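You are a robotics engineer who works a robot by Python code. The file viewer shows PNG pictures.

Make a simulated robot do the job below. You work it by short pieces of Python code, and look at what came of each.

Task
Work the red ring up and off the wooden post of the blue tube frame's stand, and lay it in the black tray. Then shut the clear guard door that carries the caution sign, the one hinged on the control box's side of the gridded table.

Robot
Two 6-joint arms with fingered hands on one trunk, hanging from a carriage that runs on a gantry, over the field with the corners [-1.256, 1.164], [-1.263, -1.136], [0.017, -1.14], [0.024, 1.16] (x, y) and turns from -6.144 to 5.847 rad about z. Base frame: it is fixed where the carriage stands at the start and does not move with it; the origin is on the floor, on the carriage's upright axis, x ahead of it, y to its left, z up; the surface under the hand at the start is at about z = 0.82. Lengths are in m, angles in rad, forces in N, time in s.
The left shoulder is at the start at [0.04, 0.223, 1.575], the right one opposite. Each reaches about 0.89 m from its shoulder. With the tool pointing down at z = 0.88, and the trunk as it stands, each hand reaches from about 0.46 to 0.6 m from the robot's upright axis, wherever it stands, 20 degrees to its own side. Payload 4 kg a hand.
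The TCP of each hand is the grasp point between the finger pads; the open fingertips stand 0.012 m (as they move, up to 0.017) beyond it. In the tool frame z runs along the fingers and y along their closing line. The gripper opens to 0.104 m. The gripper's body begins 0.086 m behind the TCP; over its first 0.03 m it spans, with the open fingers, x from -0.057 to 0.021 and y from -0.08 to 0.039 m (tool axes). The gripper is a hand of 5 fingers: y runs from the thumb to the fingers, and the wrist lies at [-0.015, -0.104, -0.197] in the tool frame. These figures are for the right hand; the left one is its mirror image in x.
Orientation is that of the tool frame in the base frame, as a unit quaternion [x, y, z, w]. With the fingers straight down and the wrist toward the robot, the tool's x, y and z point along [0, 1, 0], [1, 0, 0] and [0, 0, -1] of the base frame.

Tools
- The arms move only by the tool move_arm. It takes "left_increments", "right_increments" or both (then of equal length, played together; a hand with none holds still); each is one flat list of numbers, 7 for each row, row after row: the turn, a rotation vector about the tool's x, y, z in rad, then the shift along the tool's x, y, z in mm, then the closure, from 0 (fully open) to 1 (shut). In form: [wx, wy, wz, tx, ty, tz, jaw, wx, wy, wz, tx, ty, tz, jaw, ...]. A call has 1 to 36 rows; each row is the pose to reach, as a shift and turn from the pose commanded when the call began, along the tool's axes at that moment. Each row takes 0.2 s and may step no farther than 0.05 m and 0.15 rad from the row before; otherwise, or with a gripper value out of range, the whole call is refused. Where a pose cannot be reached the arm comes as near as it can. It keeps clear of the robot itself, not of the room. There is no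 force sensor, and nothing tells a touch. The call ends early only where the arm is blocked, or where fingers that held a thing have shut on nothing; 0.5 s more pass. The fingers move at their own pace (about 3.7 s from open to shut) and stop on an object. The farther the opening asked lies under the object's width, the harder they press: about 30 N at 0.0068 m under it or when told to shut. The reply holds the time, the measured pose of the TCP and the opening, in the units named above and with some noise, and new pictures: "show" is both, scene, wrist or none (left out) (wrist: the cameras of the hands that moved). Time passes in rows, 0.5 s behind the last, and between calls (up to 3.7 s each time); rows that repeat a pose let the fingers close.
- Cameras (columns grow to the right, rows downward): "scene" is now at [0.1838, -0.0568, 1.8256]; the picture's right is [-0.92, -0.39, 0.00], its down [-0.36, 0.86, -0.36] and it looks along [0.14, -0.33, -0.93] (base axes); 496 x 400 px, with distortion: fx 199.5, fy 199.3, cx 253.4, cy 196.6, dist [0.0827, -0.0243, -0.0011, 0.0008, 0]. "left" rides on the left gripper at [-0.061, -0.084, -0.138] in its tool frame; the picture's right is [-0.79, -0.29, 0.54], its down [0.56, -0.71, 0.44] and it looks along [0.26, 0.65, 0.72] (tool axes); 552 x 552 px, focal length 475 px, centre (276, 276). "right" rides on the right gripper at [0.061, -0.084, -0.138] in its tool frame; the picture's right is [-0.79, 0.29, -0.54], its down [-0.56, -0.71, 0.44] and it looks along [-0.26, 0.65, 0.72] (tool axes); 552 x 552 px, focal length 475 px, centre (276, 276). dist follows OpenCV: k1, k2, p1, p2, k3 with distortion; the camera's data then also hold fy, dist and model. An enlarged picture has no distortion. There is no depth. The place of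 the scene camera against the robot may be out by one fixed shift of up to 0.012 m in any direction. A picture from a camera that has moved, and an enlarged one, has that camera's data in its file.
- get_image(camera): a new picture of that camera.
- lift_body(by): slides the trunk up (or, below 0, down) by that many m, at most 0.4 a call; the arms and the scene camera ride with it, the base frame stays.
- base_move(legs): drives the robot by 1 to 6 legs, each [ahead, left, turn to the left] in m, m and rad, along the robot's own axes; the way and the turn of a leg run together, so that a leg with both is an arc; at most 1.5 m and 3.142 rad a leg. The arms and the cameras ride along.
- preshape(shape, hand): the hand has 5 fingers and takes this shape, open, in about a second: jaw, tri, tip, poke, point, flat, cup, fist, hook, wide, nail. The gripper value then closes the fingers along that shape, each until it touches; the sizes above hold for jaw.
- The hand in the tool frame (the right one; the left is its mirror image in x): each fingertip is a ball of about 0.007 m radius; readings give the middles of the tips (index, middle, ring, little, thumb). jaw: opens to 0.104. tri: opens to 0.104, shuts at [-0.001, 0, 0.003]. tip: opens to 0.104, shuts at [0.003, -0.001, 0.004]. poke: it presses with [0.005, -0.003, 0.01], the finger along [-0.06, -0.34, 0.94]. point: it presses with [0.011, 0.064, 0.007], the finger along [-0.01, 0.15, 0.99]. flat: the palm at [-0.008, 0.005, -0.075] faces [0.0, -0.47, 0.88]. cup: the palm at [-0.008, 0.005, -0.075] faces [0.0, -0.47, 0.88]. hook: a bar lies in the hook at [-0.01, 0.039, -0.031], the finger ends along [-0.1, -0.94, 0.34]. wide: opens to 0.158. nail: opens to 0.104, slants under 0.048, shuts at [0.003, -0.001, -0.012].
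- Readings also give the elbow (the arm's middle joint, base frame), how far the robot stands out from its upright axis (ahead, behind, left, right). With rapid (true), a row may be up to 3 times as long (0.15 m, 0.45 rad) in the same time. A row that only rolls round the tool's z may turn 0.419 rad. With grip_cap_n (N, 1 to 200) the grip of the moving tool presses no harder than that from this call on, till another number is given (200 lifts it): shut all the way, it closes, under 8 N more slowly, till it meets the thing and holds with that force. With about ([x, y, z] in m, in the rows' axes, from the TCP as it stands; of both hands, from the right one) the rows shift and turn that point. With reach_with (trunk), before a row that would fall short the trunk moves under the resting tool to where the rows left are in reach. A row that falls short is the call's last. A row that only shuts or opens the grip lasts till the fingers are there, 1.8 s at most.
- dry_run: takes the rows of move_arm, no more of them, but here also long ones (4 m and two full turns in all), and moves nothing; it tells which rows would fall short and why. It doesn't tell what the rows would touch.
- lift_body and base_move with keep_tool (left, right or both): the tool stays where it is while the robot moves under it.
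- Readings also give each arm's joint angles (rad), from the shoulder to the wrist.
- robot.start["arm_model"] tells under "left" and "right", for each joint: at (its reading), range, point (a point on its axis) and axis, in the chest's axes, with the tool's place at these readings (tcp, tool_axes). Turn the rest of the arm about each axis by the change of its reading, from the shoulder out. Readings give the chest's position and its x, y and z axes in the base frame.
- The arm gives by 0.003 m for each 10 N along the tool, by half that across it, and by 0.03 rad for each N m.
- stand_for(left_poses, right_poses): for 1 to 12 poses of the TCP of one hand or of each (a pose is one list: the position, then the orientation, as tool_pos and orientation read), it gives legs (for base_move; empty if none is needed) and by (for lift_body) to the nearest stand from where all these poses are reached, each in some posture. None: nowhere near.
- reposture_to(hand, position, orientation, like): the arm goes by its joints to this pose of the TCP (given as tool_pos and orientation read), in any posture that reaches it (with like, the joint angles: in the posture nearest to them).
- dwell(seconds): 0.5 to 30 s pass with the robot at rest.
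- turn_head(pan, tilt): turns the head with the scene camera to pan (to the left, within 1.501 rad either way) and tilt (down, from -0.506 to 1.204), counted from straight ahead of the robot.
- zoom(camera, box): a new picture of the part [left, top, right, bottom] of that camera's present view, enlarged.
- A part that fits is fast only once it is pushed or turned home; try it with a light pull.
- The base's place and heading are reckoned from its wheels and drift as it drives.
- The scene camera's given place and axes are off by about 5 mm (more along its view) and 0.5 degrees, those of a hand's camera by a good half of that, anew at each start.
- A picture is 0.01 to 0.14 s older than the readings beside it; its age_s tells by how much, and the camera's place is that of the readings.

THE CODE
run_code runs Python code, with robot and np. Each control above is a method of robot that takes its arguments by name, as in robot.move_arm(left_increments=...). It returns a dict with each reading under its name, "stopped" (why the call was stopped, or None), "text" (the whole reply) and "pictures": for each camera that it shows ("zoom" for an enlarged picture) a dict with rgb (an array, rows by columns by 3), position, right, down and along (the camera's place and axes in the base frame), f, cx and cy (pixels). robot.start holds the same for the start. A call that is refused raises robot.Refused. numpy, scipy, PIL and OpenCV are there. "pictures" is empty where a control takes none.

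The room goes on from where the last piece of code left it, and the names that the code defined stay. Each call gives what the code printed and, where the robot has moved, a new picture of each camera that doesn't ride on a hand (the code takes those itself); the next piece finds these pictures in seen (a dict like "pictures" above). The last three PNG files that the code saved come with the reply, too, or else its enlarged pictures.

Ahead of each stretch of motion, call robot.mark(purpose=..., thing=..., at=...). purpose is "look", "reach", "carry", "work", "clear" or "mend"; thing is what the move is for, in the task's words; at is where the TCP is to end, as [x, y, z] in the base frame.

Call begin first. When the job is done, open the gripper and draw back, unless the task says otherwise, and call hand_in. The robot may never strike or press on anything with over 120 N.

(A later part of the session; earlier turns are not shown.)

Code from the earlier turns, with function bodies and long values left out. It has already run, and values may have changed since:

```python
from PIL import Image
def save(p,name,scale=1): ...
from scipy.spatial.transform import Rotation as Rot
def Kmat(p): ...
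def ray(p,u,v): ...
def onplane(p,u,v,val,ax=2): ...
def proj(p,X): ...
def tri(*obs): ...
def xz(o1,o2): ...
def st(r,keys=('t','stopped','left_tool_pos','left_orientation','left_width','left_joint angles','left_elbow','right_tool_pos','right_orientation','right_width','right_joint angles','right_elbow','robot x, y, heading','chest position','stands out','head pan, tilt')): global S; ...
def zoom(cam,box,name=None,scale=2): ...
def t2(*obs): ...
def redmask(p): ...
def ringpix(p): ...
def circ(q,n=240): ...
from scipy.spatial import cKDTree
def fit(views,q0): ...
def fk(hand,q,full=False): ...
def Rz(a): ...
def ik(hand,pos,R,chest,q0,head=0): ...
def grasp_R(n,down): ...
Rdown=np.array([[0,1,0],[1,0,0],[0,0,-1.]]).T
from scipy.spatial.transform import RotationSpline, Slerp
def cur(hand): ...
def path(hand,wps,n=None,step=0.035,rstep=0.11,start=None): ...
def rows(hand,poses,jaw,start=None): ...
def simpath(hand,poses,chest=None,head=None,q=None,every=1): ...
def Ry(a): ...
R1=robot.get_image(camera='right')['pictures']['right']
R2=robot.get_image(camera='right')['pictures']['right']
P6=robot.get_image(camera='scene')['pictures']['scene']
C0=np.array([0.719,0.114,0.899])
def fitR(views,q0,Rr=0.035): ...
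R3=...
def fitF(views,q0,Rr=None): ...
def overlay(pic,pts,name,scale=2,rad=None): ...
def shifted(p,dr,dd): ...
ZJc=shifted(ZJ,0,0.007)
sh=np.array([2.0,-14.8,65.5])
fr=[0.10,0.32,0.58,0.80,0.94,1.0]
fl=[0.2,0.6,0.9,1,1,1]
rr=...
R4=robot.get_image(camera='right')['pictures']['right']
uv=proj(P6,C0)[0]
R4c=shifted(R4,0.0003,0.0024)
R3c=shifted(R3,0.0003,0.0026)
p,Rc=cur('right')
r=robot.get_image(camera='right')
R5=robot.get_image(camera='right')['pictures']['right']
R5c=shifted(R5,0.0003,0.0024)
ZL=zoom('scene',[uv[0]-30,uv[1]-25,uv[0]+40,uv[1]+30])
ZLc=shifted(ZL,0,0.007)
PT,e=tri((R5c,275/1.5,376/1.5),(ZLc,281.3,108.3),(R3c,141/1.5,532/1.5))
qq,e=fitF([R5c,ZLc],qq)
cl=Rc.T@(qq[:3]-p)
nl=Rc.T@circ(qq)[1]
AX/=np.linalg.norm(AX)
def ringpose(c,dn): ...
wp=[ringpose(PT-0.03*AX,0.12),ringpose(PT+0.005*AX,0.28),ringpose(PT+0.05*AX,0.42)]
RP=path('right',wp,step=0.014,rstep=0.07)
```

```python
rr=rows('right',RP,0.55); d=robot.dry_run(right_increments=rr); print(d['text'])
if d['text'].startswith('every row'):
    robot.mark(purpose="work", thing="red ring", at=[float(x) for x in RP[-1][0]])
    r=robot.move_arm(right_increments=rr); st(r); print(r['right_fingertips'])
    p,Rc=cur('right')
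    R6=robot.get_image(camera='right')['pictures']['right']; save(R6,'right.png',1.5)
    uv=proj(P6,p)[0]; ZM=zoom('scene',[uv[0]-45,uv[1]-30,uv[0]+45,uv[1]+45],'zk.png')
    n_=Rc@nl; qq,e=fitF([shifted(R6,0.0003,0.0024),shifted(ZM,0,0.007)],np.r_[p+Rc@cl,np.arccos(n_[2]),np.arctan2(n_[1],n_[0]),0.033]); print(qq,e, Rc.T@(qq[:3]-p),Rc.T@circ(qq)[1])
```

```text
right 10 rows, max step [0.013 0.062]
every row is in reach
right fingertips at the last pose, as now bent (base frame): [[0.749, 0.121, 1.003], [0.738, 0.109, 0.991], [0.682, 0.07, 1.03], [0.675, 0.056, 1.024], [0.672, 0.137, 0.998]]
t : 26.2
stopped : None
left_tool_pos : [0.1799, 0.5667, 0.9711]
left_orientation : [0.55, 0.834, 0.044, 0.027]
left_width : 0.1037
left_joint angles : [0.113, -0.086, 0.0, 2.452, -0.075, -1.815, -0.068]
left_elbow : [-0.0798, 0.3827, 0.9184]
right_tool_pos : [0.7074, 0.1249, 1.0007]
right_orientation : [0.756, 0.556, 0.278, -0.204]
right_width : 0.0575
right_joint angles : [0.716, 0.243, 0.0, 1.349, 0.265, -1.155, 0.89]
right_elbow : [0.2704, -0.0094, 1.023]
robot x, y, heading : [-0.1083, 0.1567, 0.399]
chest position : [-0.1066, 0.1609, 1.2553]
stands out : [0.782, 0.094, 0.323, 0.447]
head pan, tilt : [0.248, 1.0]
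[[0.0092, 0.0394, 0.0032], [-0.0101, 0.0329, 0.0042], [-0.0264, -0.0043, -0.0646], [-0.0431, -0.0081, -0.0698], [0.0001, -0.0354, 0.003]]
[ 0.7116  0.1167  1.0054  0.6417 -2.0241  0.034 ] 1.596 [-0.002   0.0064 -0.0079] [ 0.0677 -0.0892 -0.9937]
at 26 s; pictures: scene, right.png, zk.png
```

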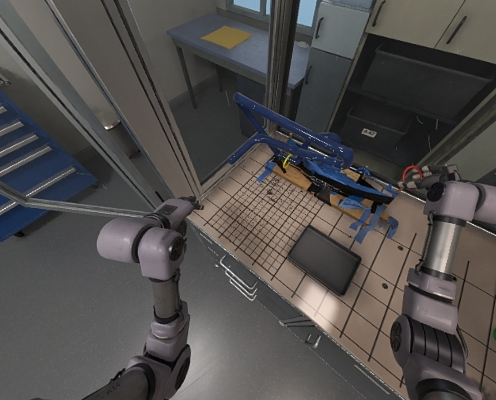

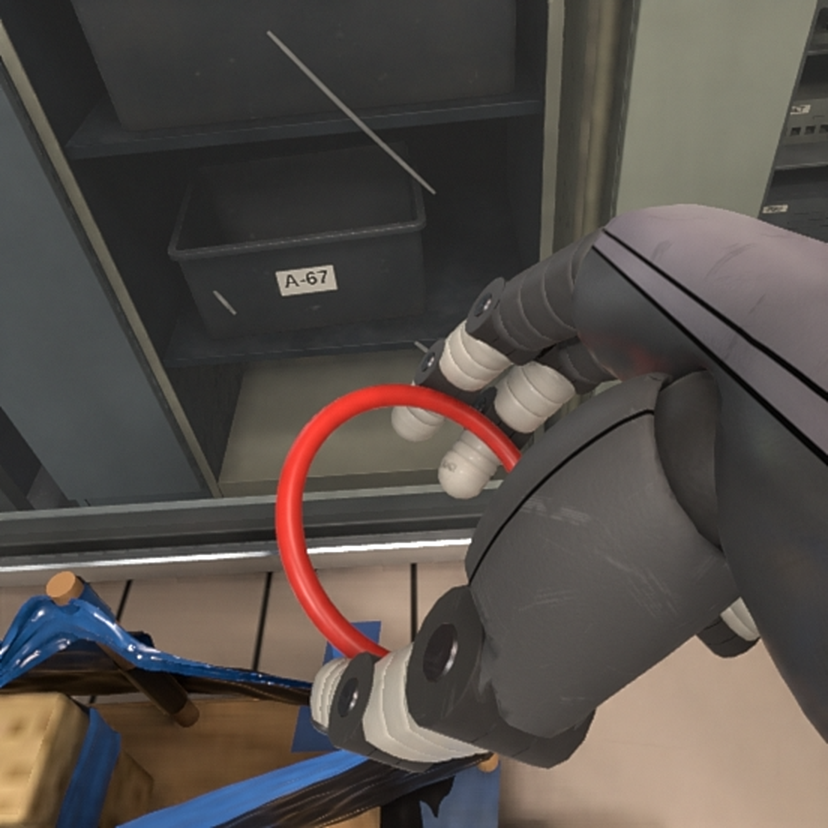

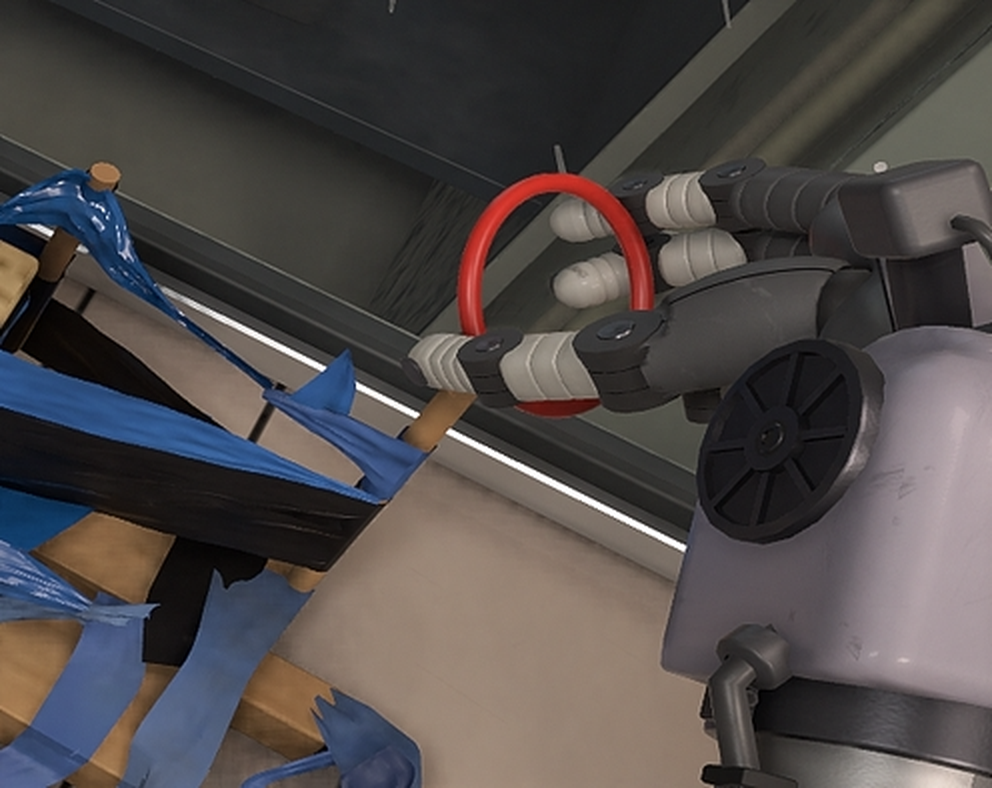

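```python
ZN=zoom('scene',[283,212,408,312],'zn.png')
save(R1,'r1.png',1.5)
```

```text
at 26 s; pictures: zn.png, r1.png
```

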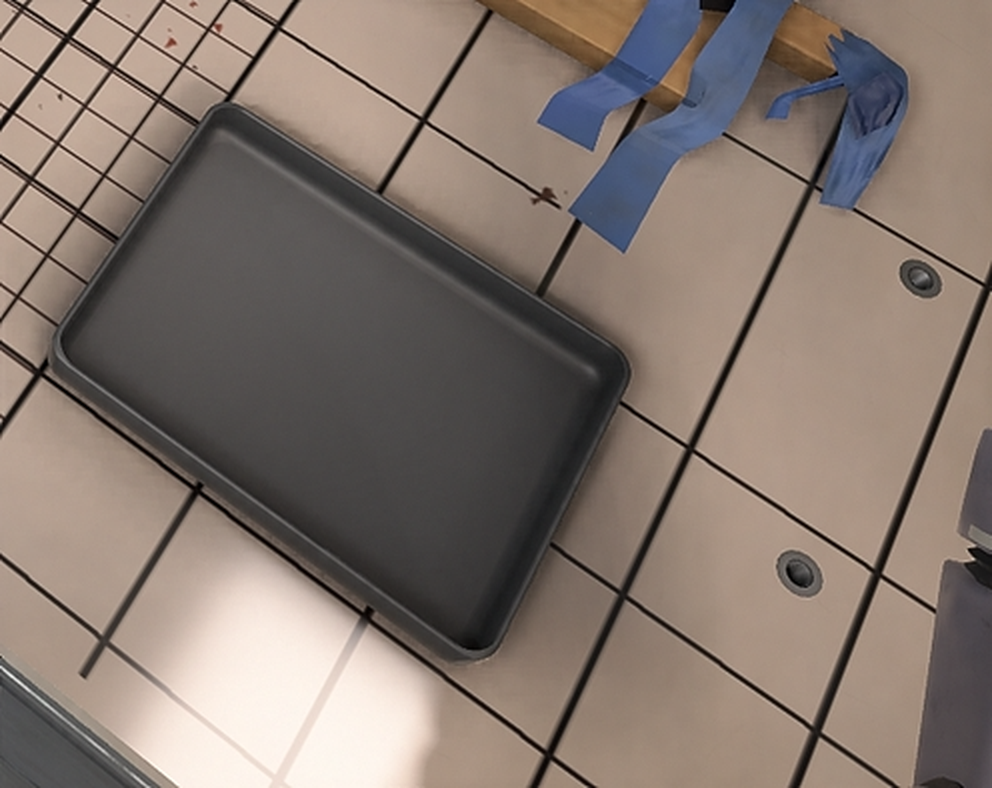

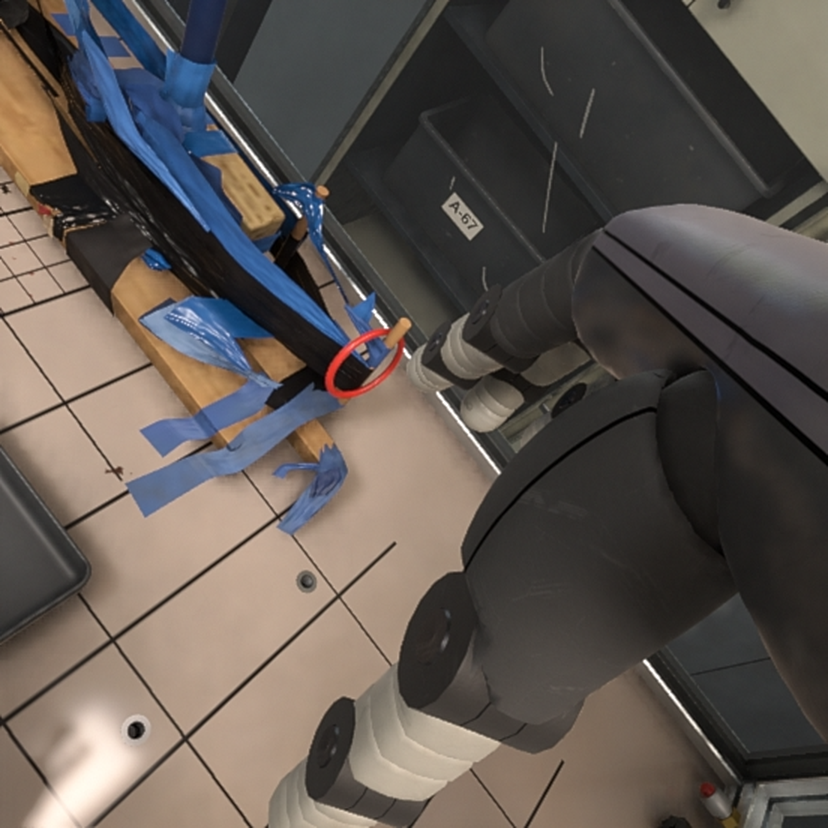

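```python
R1c=shifted(R1,.0003,.003);R2c=shifted(R2,.0003,.003);ZNc=shifted(ZN,0,.007)
def o15(p,u,v): return (p,(u+.5)/1.5-.5,(v+.5)/1.5-.5)
def o2(p,u,v): return (p,(u+.5)/2-.5,(v+.5)/2-.5)
for a,b,c in [((306,581),(395,527),(920,278)),((136,729),(206,698),(799,573)),((146,516),(208,441),(625,252)),((113,639),(175,586),(691,448)),((89,568),(147,497),(627,363))]:
    print(tri(o15(R1c,*a),o15(R2c,*b)),tri(o15(R1c,*a),o15(R2c,*b),o2(ZNc,*c)))
cs=np.array([onplane(*o2(ZNc,*uv),0.845) for uv in [(222,104),(627,363),(483,655),(54,343)]]); print(cs,cs.mean(0))
TC=cs.mean(0)
Rp=Rz(0.6)@Rdown
tgt=np.array([TC[0],TC[1]-0.012,0.865])
Rm=Slerp([0,1],Rot.from_matrix([Rc,Rp]))
RP=path('right',[([0.60,0.13,0.995],Rm(0.3).as_matrix()),([0.45,0.175,0.925],Rm(0.85).as_matrix()),(tgt,Rp)],step=0.032)
simpath('right',RP,every=2)
rr=rows('right',RP,0.55); d=robot.dry_run(right_increments=rr); print(d['text'])
```

```text
(array([0.5954, 0.0066, 0.8135]), [0.0002, 0.0002]) (array([0.5957, 0.0067, 0.8137]), [0.0005, 0.0004, 0.0008])
(array([0.4433, 0.0055, 0.799 ]), [0.0, 0.0]) (array([0.4406, 0.007 , 0.8104]), [0.0006, 0.0012, 0.0016])
(array([0.527 , 0.1171, 0.8118]), [0.0007, 0.0007]) (array([0.5258, 0.1167, 0.8155]), [0.0008, 0.0011, 0.0012])
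(array([0.4626, 0.0608, 0.806 ]), [0.0003, 0.0003]) (array([0.461 , 0.0609, 0.8129]), [0.0007, 0.0011, 0.0016])
(array([0.4708, 0.1059, 0.8264]), [0.0001, 0.0001]) (array([0.4652, 0.1037, 0.8414]), [0.0008, 0.0009, 0.0003])
[[0.4655 0.2956 0.845 ]
 [0.4634 0.1044 0.845 ]
 [0.3238 0.106  0.845 ]
 [0.3264 0.2984 0.845 ]] [0.3948 0.2011 0.845 ]
0 [0.696 0.125 1.001] [ 0.69  0.23  1.4   0.26 -1.18  0.87] 0.0 elb [ 0.27 -0.01  1.02] wr [0.56 0.02 1.14]
2 [0.642 0.127 0.998] [ 0.58  0.23  1.63  0.28 -1.32  0.76] 0.0 elb [ 0.24 -0.02  0.99] wr [0.51 0.02 1.15]
4 [0.585 0.132 0.993] [ 0.49  0.2   1.82  0.27 -1.47  0.61] 0.0 elb [ 0.21 -0.02  0.97] wr [0.47 0.03 1.15]
6 [0.531 0.146 0.975] [ 0.41  0.1   1.95  0.2  -1.58  0.38] 0.0 elb [0.18 0.   0.95] wr [0.43 0.05 1.15]
8 [0.482 0.165 0.947] [ 0.34 -0.06  2.02  0.07 -1.64  0.11] 0.0 elb [0.14 0.04 0.94] wr [0.39 0.08 1.13]
10 [0.437 0.179 0.914] [ 0.24 -0.22  2.06 -0.08 -1.63 -0.13] 0.0 elb [0.09 0.08 0.94] wr [0.35 0.1  1.11]
12 [0.401 0.188 0.874] [ 0.12 -0.34  2.06 -0.17 -1.54 -0.3 ] 0.0 elb [0.04 0.1  0.94] wr [0.32 0.12 1.07]
13 [0.395 0.189 0.865] [ 0.1  -0.36  2.05 -0.19 -1.51 -0.33] 0.0 elb [0.03 0.11 0.94] wr [0.32 0.12 1.06]
right 14 rows, max step [0.031 0.114]
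right hand would fall short: row 11, 12, 13, 14 (row 11: the arm would meet the robot's body; short by 0.007 m and 0.017 rad; the last pose is in reach with the trunk moved by 0.05 m; with reach_with the robot looks for a place from which the rows are in reach)
right fingertips at the last pose, as now bent (base frame): [[0.422, 0.218, 0.86], [0.427, 0.198, 0.86], [0.405, 0.163, 0.929], [0.412, 0.148, 0.934], [0.364, 0.168, 0.861]]
at 26 s; pictures: scene
```

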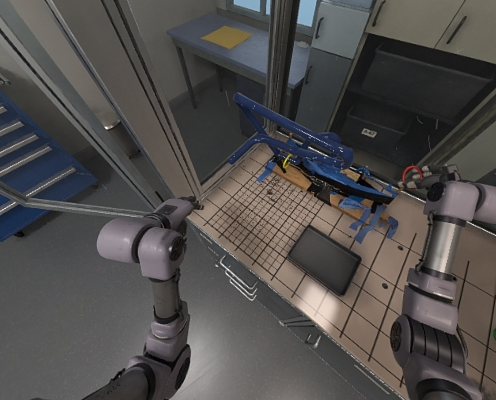

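```python
Rp=Rz(1.05)@Rdown
tgt=np.array([0.395,0.180,0.862])
Rm=Slerp([0,1],Rot.from_matrix([Rc,Rp]))
RP=path('right',[([0.60,0.13,0.995],Rm(0.3).as_matrix()),([0.45,0.168,0.925],Rm(0.85).as_matrix()),(tgt,Rp)],step=0.032,rstep=0.12)
simpath('right',RP,every=3)
rr=rows('right',RP,0.55); d=robot.dry_run(right_increments=rows('right',RP+[(tgt-[0,0,0.03],Rp)],0.55)); print(d['text'])
if d['text'].startswith('every row'):
    robot.mark(purpose="carry", thing="red ring to the black tray", at=[float(x) for x in tgt])
    r=robot.move_arm(right_increments=rr); st(r); print(r['right_fingertips'])
    p,Rc=cur('right')
    R7=robot.get_image(camera='right')['pictures']['right']; save(R7,'right.png',1.5)
    ZO=zoom('scene',[275,212,385,312],'zk.png')
```

```text
0 [0.697 0.125 1.001] [ 0.7   0.24  1.39  0.28 -1.18  0.86] 0.0 elb [ 0.27 -0.01  1.02] wr [0.56 0.02 1.14]
3 [0.622 0.128 0.997] [ 0.54  0.27  1.69  0.4  -1.34  0.63] 0.0 elb [ 0.23 -0.04  0.99] wr [0.5  0.01 1.15]
6 [0.554 0.138 0.985] [ 0.44  0.26  1.89  0.49 -1.48  0.36] 0.0 elb [ 0.21 -0.05  0.97] wr [0.46 0.02 1.15]
9 [0.494 0.155 0.955] [ 0.36  0.16  2.    0.48 -1.61  0.02] 0.0 elb [ 0.17 -0.02  0.95] wr [0.43 0.04 1.13]
12 [0.436 0.171 0.913] [ 0.26 -0.    2.07  0.37 -1.71 -0.32] 0.0 elb [0.12 0.02 0.93] wr [0.39 0.06 1.1 ]
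15 [0.395 0.18  0.862] [ 0.14 -0.13  2.06  0.26 -1.68 -0.57] 0.0 elb [0.07 0.04 0.92] wr [0.36 0.08 1.06]
right 16 rows, max step [0.03  0.119]
right 17 rows, max step [0.03  0.119]
every row is in reach
right fingertips at the last pose, as now bent (base frame): [[0.406, 0.218, 0.827], [0.419, 0.202, 0.827], [0.415, 0.161, 0.896], [0.427, 0.151, 0.901], [0.376, 0.147, 0.829]]
t : 29.9
stopped : None
left_tool_pos : [0.18, 0.5666, 0.9712]
left_orientation : [0.55, 0.834, 0.044, 0.027]
left_width : 0.1037
left_joint angles : [0.113, -0.086, 0.0, 2.452, -0.075, -1.815, -0.068]
left_elbow : [-0.0798, 0.3827, 0.9184]
right_tool_pos : [0.3918, 0.1786, 0.8612]
right_orientation : [0.255, 0.967, 0.001, 0.0]
right_width : 0.0575
right_joint angles : [0.134, -0.117, 0.0, 2.075, 0.269, -1.681, -0.565]
right_elbow : [0.074, 0.0403, 0.9192]
robot x, y, heading : [-0.1083, 0.1567, 0.399]
chest position : [-0.1065, 0.1609, 1.2553]
stands out : [0.532, 0.094, 0.323, 0.301]
head pan, tilt : [0.248, 1.0]
[[0.0092, 0.0394, 0.0032], [-0.0101, 0.0329, 0.0042], [-0.0264, -0.0043, -0.0646], [-0.0431, -0.0081, -0.0698], [0.0001, -0.0354, 0.003]]
at 30 s; pictures: scene, right.png, zk.png
```

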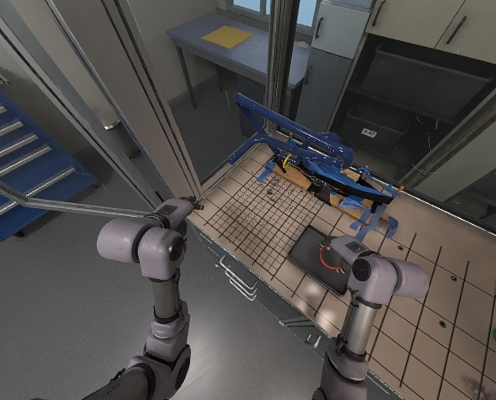

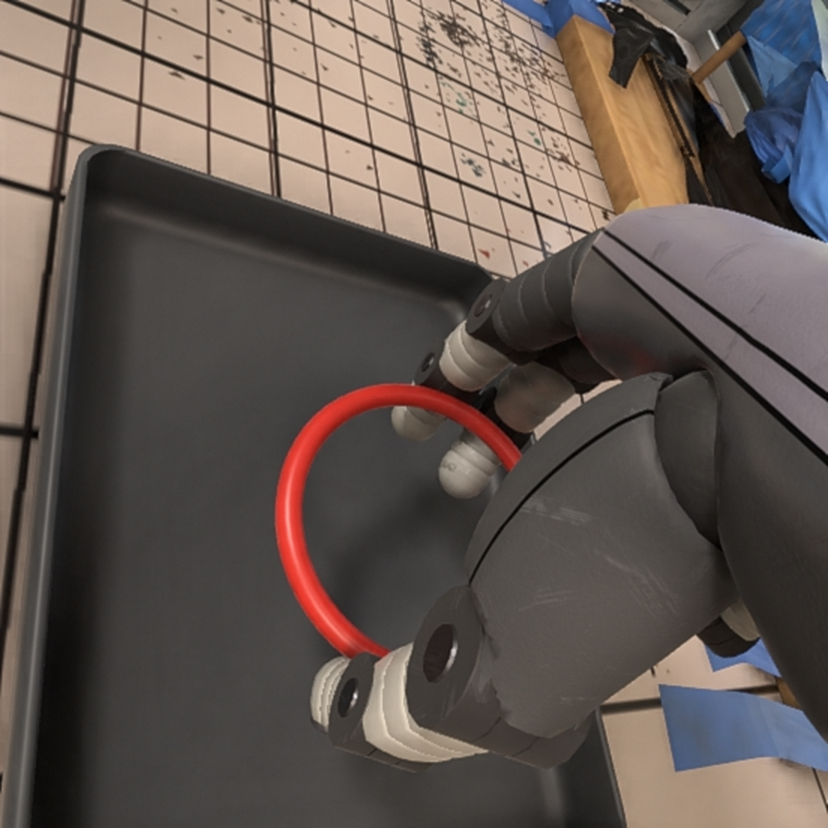

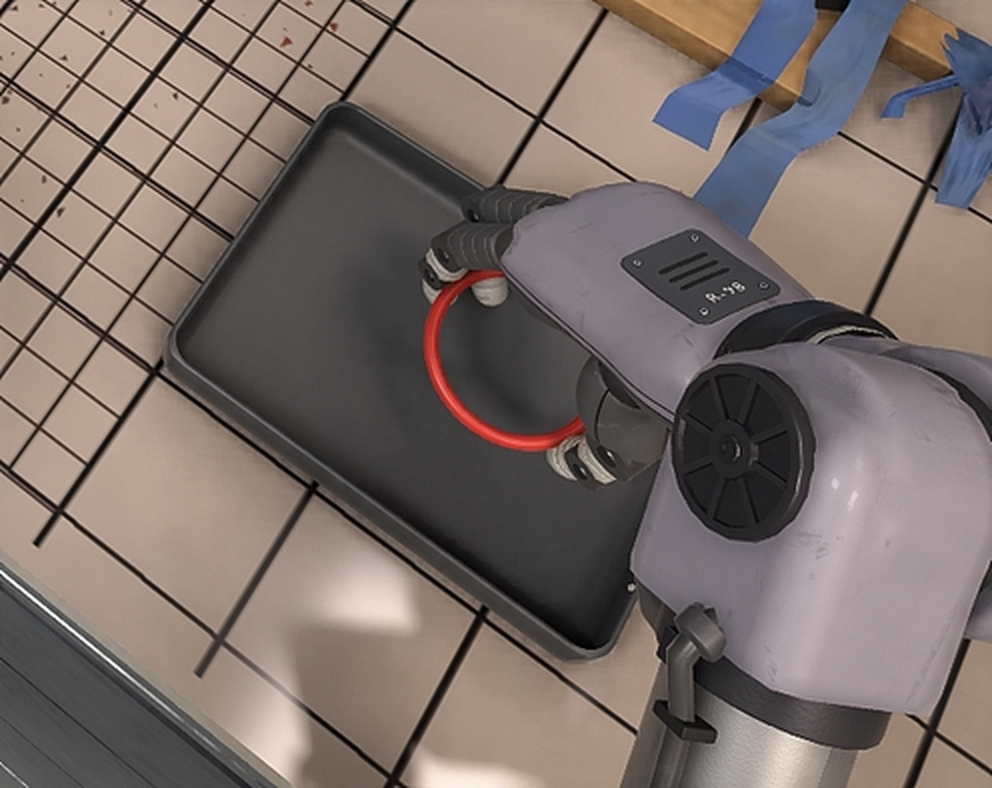

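```python
R7c=shifted(R7,.0003,.0025)
print(tri(o15(R7c,675,771),o15(R2c,208,441),o2(ZNc,625,252)),tri(o15(R7c,675,771),o15(R2c,208,441)))
print(tri(o15(R7c,659,685),o15(R2c,185,402),o2(ZNc,569,210)),tri(o15(R7c,659,685),o15(R2c,185,402)))
print(tri(o15(R7c,57,194),o2(ZNc,40,373)),tri(o15(R7c,27,433),o2(ZNc,198,488)),tri(o15(R7c,485,255),o2(ZNc,171,42)))
print(tri(o15(R7c,91,151),o2(ZNc,55,343)))
```

```text
(array([0.5243, 0.1174, 0.8187]), [0.0007, 0.0015, 0.0009]) (array([0.5226, 0.1172, 0.82  ]), [0.001, 0.001])
(array([0.5285, 0.1448, 0.818 ]), [0.0013, 0.0021, 0.0008]) (array([0.5264, 0.1443, 0.8198]), [0.0016, 0.0016])
(array([0.3186, 0.2971, 0.8212]), [0.0012, 0.0012]) (array([0.318 , 0.2195, 0.8201]), [0.0017, 0.0017]) (array([0.4928, 0.3328, 0.8184]), [0.0013, 0.0013])
(array([0.325 , 0.2977, 0.8418]), [0.0026, 0.0026])
at 30 s; pictures: none, as the robot has not moved
```

```python
dz=(p[2]-0.8385)*1000
robot.mark(purpose="carry", thing="red ring to the black tray", at=[float(p[0]),float(p[1]),0.8385])
r=robot.move_arm(right_increments=[float(x) for a in (0.35,0.75,1.0) for x in (0,0,0,0,0,dz*a,0.55)]); print(r['right_tool_pos'],r['stopped'])
robot.mark(purpose="clear", thing="red ring", at=[float(p[0]),float(p[1]),0.8385])
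r=robot.move_arm(right_increments=[0,0,0,0,0,0,0.12]); st(r); print(r['right_fingertips'])
R8=robot.get_image(camera='right')['pictures']['right']; save(R8,'right.png',1.5)
ZO=zoom('scene',[275,212,385,312],'zk.png')
```

```text
[0.3941, 0.1795, 0.8395] None
t : 32.6
stopped : None
left_tool_pos : [0.1799, 0.5667, 0.9712]
left_orientation : [0.55, 0.834, 0.044, 0.027]
left_width : 0.1037
left_joint angles : [0.113, -0.086, 0.0, 2.452, -0.075, -1.815, -0.066]
left_elbow : [-0.0798, 0.3827, 0.9184]
right_tool_pos : [0.3943, 0.1795, 0.8398]
right_orientation : [0.255, 0.967, 0.0, -0.001]
right_width : 0.0923
right_joint angles : [0.106, -0.11, 0.0, 2.03, 0.276, -1.611, -0.583]
right_elbow : [0.0623, 0.0319, 0.9187]
robot x, y, heading : [-0.1083, 0.1567, 0.399]
chest position : [-0.1066, 0.1609, 1.2553]
stands out : [0.538, 0.094, 0.323, 0.301]
head pan, tilt : [0.248, 1.0]
[[0.0103, 0.0527, 0.0037], [-0.0107, 0.0526, 0.0041], [-0.0262, -0.007, -0.0566], [-0.0419, -0.0101, -0.0613], [-0.0001, -0.0538, 0.0031]]
at 33 s; pictures: scene, right.png, zk.png
```

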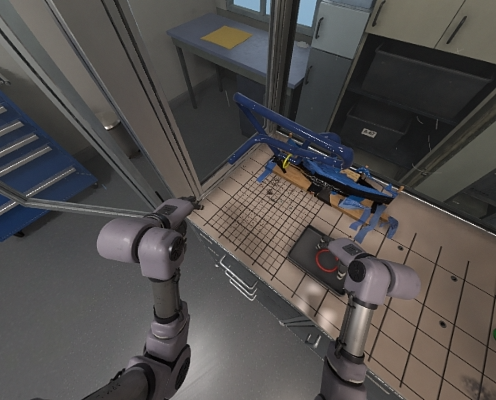

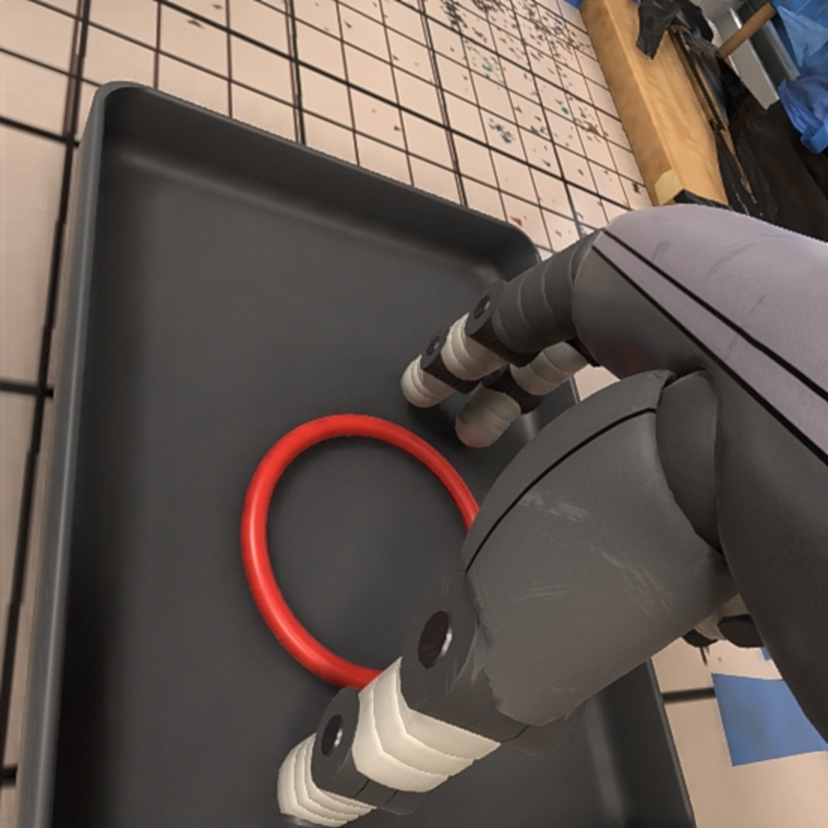

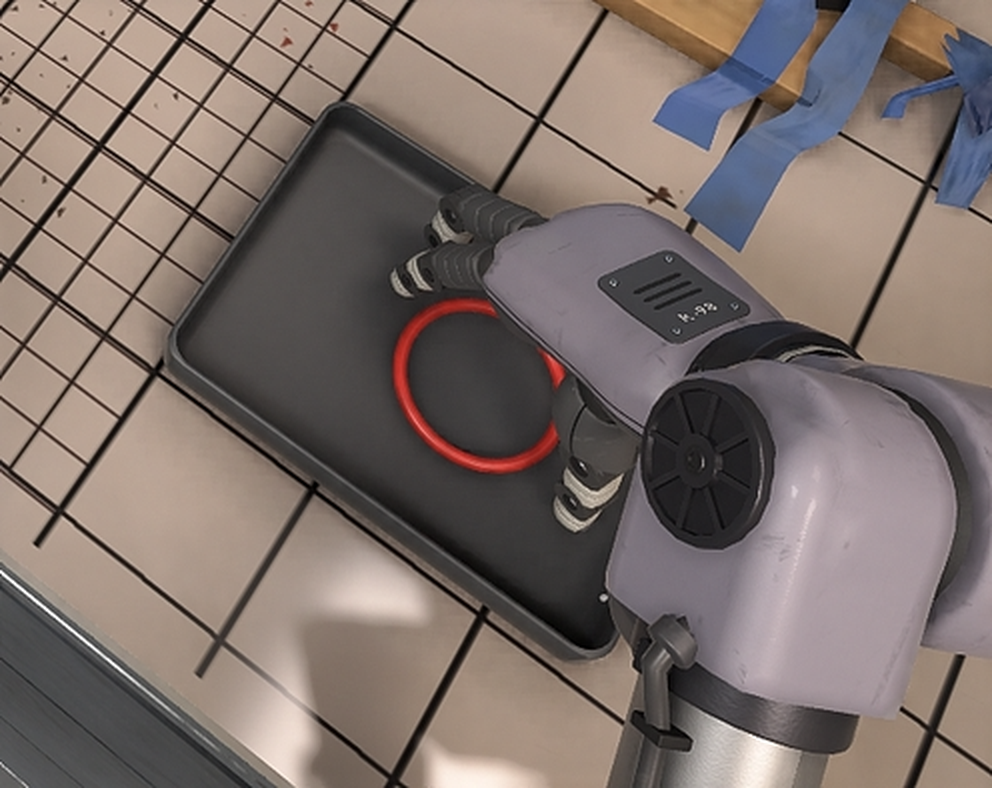

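```python
p,Rc=cur('right')
def Rx(a): return Rot.from_rotvec([a,0,0]).as_matrix()
Re=Rz(0.55)@Ry(-0.25)@Rx(0.45)@Rdown
RP=path('right',[(p+[-0.002,-0.003,0.05],Rc),([0.38,0.06,0.98],Re)],step=0.028,rstep=0.11)
simpath('right',RP,every=2)
rr=rows('right',RP,0.12); d=robot.dry_run(right_increments=rr); print(d['text'])
if d['text'].startswith('every row'):
    robot.mark(purpose="clear", thing="red ring in the black tray", at=[0.38,0.06,0.98])
    r=robot.move_arm(right_increments=rr); st(r)
    ZO=zoom('scene',[275,212,385,312],'zk.png')
    robot.mark(purpose="look", thing="clear guard door with the caution sign", at=[0.38,0.06,0.98])
    r=robot.turn_head(pan=-1.45,tilt=0.35); S=r; P7=r['pictures']['scene']; save(P7,'scene.png',2); print(P7['position'])
```

```text
0 [0.394 0.179 0.85 ] [ 0.12 -0.12  2.04  0.27 -1.65 -0.58] 0.0 elb [0.07 0.04 0.92] wr [0.36 0.08 1.05]
2 [0.392 0.176 0.895] [ 0.18 -0.12  2.13  0.27 -1.79 -0.54] 0.0 elb [0.08 0.05 0.92] wr [0.35 0.08 1.09]
4 [0.389 0.157 0.932] [ 0.18  0.01  2.26  0.43 -1.83 -0.33] 0.0 elb [0.1  0.   0.92] wr [0.35 0.05 1.12]
6 [0.385 0.118 0.962] [ 0.04  0.43  2.4   0.77 -1.53  0.13] 0.0 elb [ 0.11 -0.15  0.94] wr [ 0.34 -0.02  1.13]
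8 [0.381 0.071 0.978] [-0.54  1.36  2.4   0.56 -0.45  1.05] 0.0018 elb [ 0.14 -0.34  1.18] wr [ 0.32 -0.08  1.12]
9 [0.38 0.06 0.98] [-0.59  1.36  2.38  0.44 -0.4   1.19] 0.0126 elb [ 0.13 -0.34  1.18] wr [ 0.31 -0.09  1.12]
right 10 rows, max step [0.028 0.155]
right hand would fall short: row 9, 10 (row 9: the arm can't take that pose from this posture; short by 0.004 m and 0.017 rad; the last pose is in reach with the trunk moved by 0.05 m; with reach_with the robot looks for a place from which the rows are in reach)
right fingertips at the last pose, as now bent (base frame): [[0.417, 0.095, 0.993], [0.428, 0.081, 0.985], [0.39, 0.01, 1.015], [0.397, -0.005, 1.013], [0.334, 0.034, 0.963]]
at 33 s; pictures: scene
```

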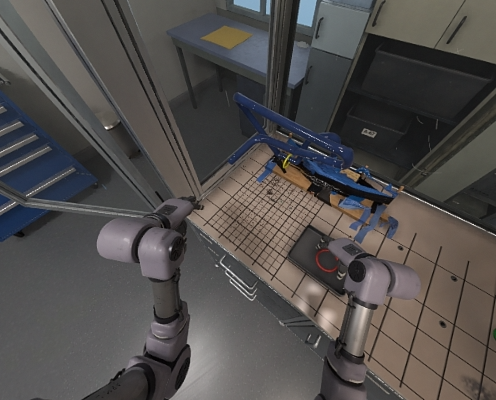

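```python
Re=Rz(0.7)@Ry(-0.1)@Rx(0.15)@Rdown
RP=path('right',[(p+[-0.002,-0.003,0.045],Rc),([0.385,0.11,0.95],Re)],step=0.028,rstep=0.10)
simpath('right',RP,every=2)
rr=rows('right',RP,0.12); d=robot.dry_run(right_increments=rr); print(d['text'])
if d['text'].startswith('every row'):
    robot.mark(purpose="clear", thing="red ring in the black tray", at=[0.385,0.11,0.95])
    r=robot.move_arm(right_increments=rr); st(r)
    ZO=zoom('scene',[275,212,385,312],'zk.png')
    robot.mark(purpose="look", thing="clear guard door with the caution sign", at=[0.385,0.11,0.95])
    r=robot.turn_head(pan=-1.2,tilt=0.4); S=r; P7=r['pictures']['scene']; save(P7,'scene.png',2); print(P7['position'])
```

```text
0 [0.394 0.179 0.849] [ 0.12 -0.12  2.04  0.27 -1.64 -0.58] 0.0 elb [0.07 0.04 0.92] wr [0.36 0.08 1.05]
2 [0.392 0.175 0.89 ] [ 0.17 -0.12  2.13  0.27 -1.77 -0.54] 0.0 elb [0.08 0.04 0.92] wr [0.35 0.08 1.09]
4 [0.389 0.154 0.925] [ 0.17 -0.02  2.25  0.36 -1.82 -0.34] 0.0 elb [0.09 0.01 0.92] wr [0.34 0.05 1.12]
6 [0.386 0.118 0.947] [ 0.08  0.21  2.38  0.5  -1.71  0.01] 0.0 elb [ 0.1  -0.07  0.92] wr [0.32 0.01 1.13]
7 [0.385 0.11  0.95 ] [ 0.04  0.27  2.41  0.53 -1.66  0.1 ] 0.0 elb [ 0.09 -0.1   0.93] wr [ 0.32 -0.    1.13]
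right 8 rows, max step [0.023 0.114]
every row is in reach
right fingertips at the last pose, as now bent (base frame): [[0.418, 0.152, 0.952], [0.431, 0.137, 0.949], [0.397, 0.076, 1.0], [0.405, 0.061, 1.003], [0.343, 0.076, 0.941]]
t : 34.8
stopped : None
left_tool_pos : [0.1798, 0.5671, 0.9713]
left_orientation : [0.55, 0.834, 0.043, 0.027]
left_width : 0.1037
left_joint angles : [0.113, -0.086, 0.0, 2.452, -0.073, -1.815, -0.066]
left_elbow : [-0.0807, 0.3809, 0.9175]
right_tool_pos : [0.385, 0.1098, 0.9479]
right_orientation : [0.417, 0.905, 0.076, -0.047]
right_width : 0.0922
right_joint angles : [0.028, 0.284, 0.0, 2.412, 0.534, -1.642, 0.11]
right_elbow : [0.0947, -0.1007, 0.9216]
robot x, y, heading : [-0.1083, 0.1568, 0.399]
chest position : [-0.1066, 0.1612, 1.2553]
stands out : [0.506, 0.094, 0.323, 0.382]
head pan, tilt : [0.248, 1.0]
[0.1152 0.1475 1.5767]
at 37 s; pictures: scene, zk.png, scene.png
```

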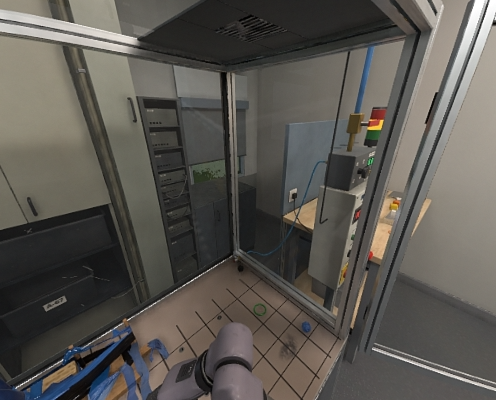

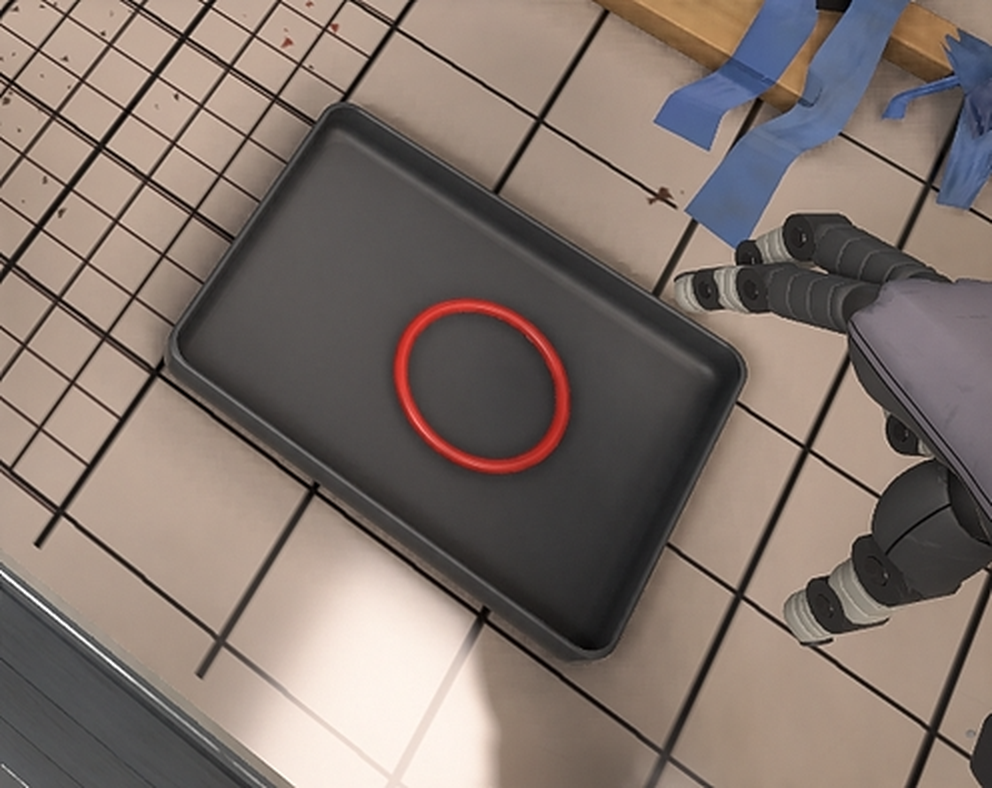

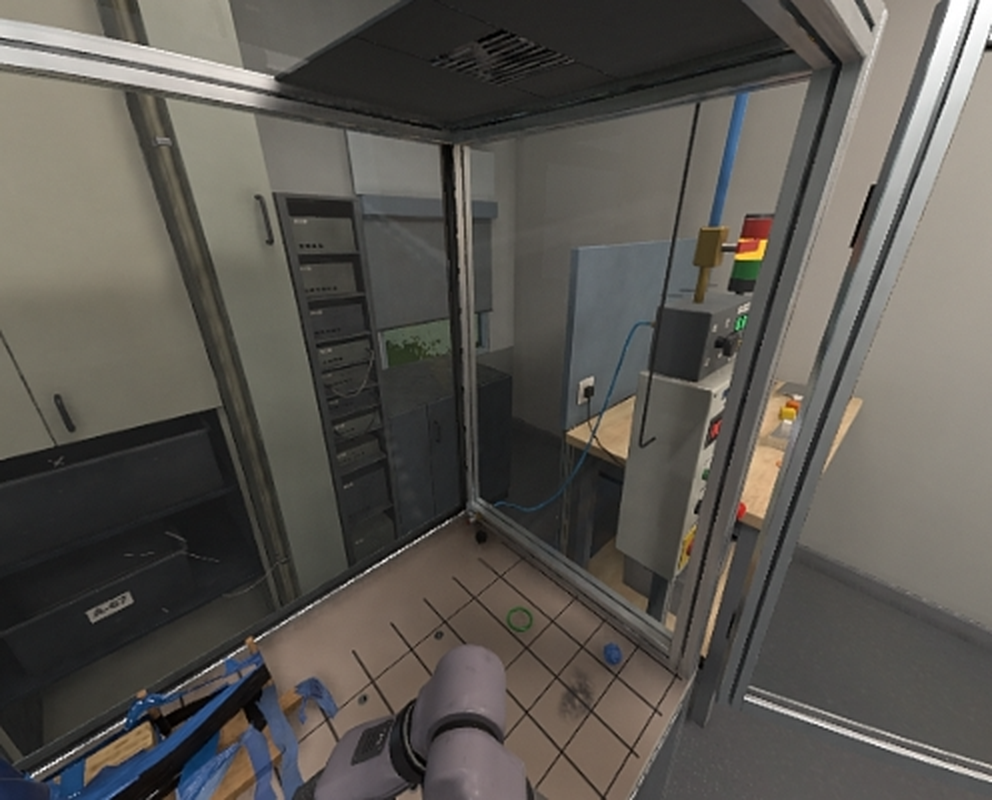

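```python
ZP=zoom('scene',[330,270,496,400]); ZQ=zoom('scene',[370,0,496,130])
def leg(frm,to):
    th=to[2]-frm[2]; m=frm[2]+th/2; d=Rz(-m)[:2,:2]@(np.array(to[:2])-np.array(frm[:2])); s=np.sinc(th/2/np.pi)
    return [float(d[0]/s),float(d[1]/s),float(th)]
def basepose(): return [S['chest position'][0],S['chest position'][1],float(np.arctan2(S['chest axes'][0][1],S['chest axes'][0][0]))]
print(basepose())
to=[-0.85,0.0,-0.1]
rel=Rz(-basepose()[2])@(np.array(S['right_tool_pos'])-S['chest position']); at=np.array([to[0],to[1],S['chest position'][2]])+Rz(to[2])@rel
robot.mark(purpose="reach", thing="clear guard door with the caution sign", at=[float(x) for x in at])
r=robot.base_move(legs=[leg(basepose(),to)]); st(r)
P8=r['pictures']['scene']; save(P8,'scene.png',2); print(P8['position'])
R9=robot.get_image(camera='right')['pictures']['right']; save(R9,'right.png',1.5)
L2=robot.get_image(camera='left')['pictures']['left']; save(L2,'left.png',1.5)
```

```text
[-0.1066, 0.1609, 0.40247576115330064]
t : 41.1
stopped : None
left_tool_pos : [-0.402, 0.2163, 0.9705]
left_orientation : [0.742, 0.669, 0.034, 0.037]
left_width : 0.1037
left_joint angles : [0.113, -0.086, 0.0, 2.452, -0.075, -1.815, -0.066]
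left_elbow : [-0.7253, 0.1841, 0.9175]
right_tool_pos : [-0.4468, -0.2816, 0.947]
right_orientation : [0.632, 0.77, 0.086, -0.026]
right_width : 0.0922
right_joint angles : [0.03, 0.288, 0.0, 2.412, 0.538, -1.644, 0.112]
right_elbow : [-0.807, -0.3242, 0.9268]
robot x, y, heading : [-0.8519, 0.0034, -0.106]
chest position : [-0.8517, 0.0029, 1.2554]
stands out : [0.506, 0.094, 0.323, 0.383]
head pan, tilt : [-1.199, 0.4]
[-0.6637 -0.1176  1.5767]
at 41 s; pictures: scene, scene.png, right.png, left.png
```

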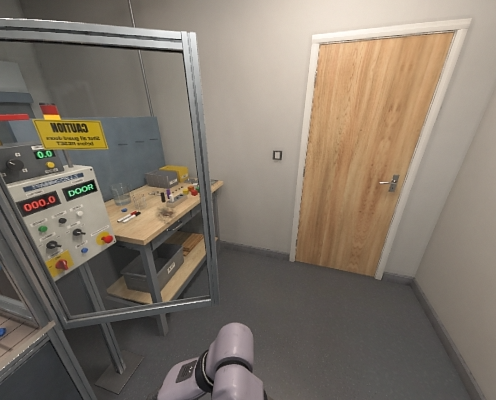

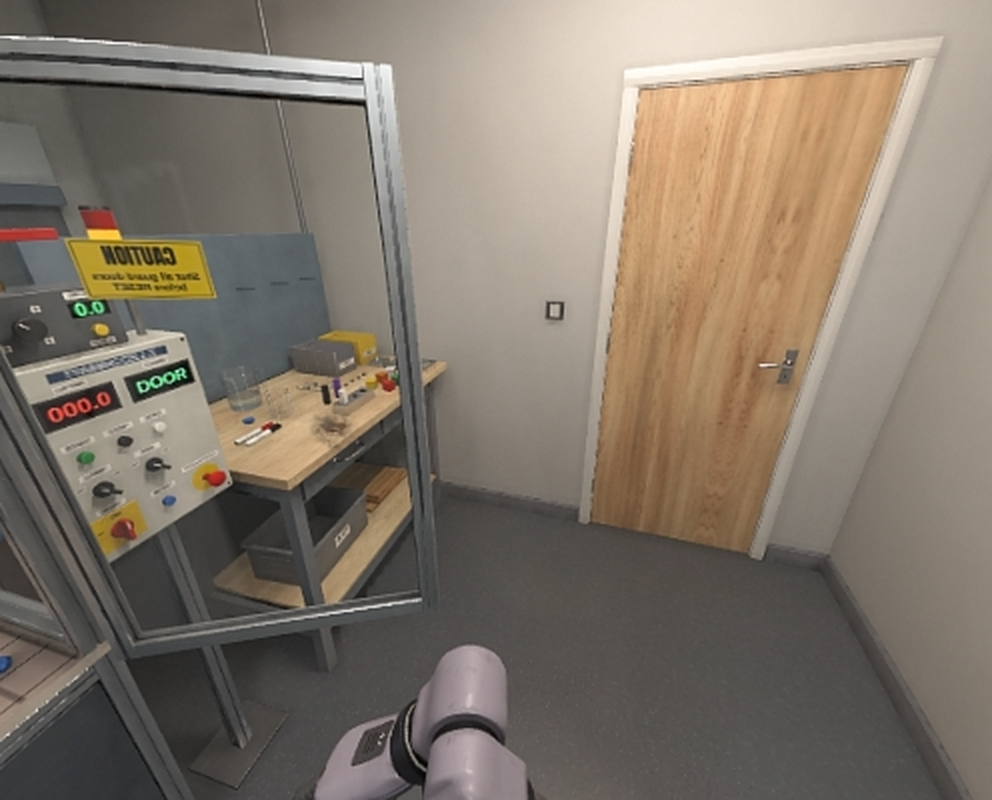

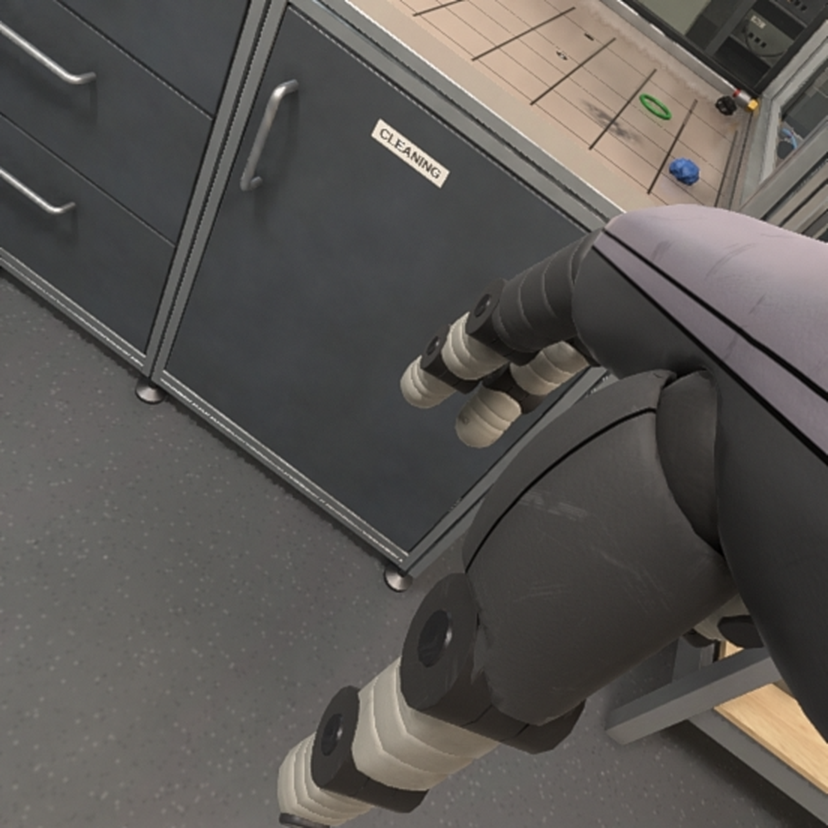

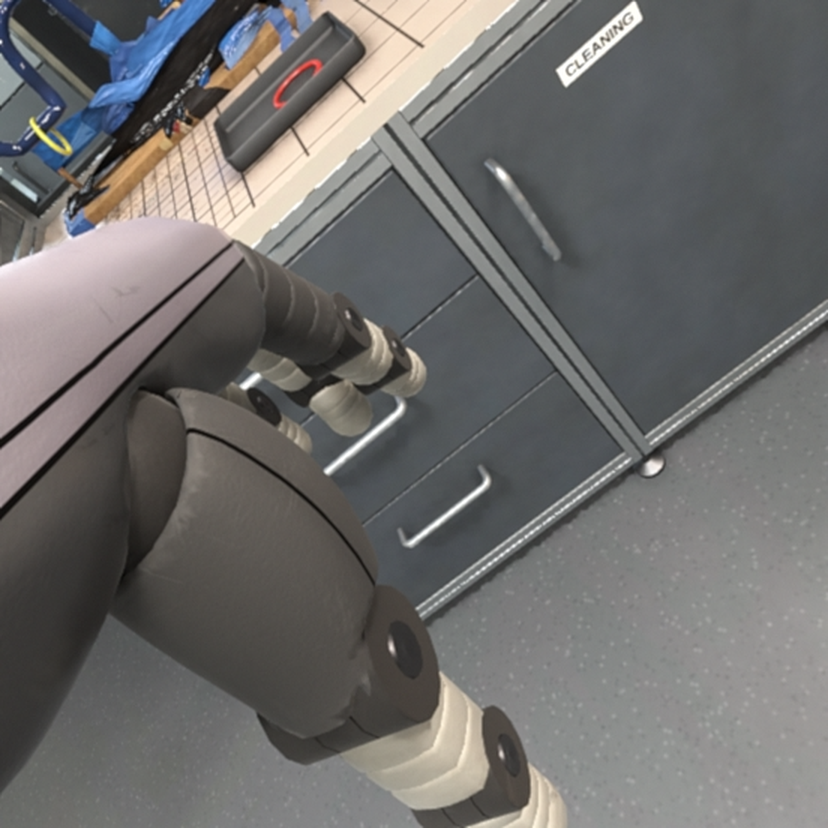

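```python
D1=zoom('scene',[20,280,110,352],'d1.png')
D2=zoom('scene',[175,265,250,325])
D3=zoom('scene',[155,15,230,75])
D4=zoom('scene',[130,90,280,210])
def mont(ps,name,scale=1):
    ims=[Image.fromarray(p['rgb'].astype('uint8')) for p in ps]; W=sum(i.width for i in ims); H=max(i.height for i in ims)
    m=Image.new('RGB',(W,H)); x=0
    for i in ims: m.paste(i,(x,0)); x+=i.width
    m.resize((int(W*scale),int(H*scale)),Image.LANCZOS).save(name)
mont([D2,D3,D4],'d2.png')
save(ZP,'zp.png',2)
print(onplane(P8,219,305,0.83),onplane(P8,65,329,0.83),onplane(P8,196,32,1.70))
```

```text
[-0.3669 -0.6653  0.83  ] [ 0.1368 -0.4425  0.83  ] [-0.449  -0.5248  1.7   ]
at 41 s; pictures: d1.png, d2.png, zp.png
```

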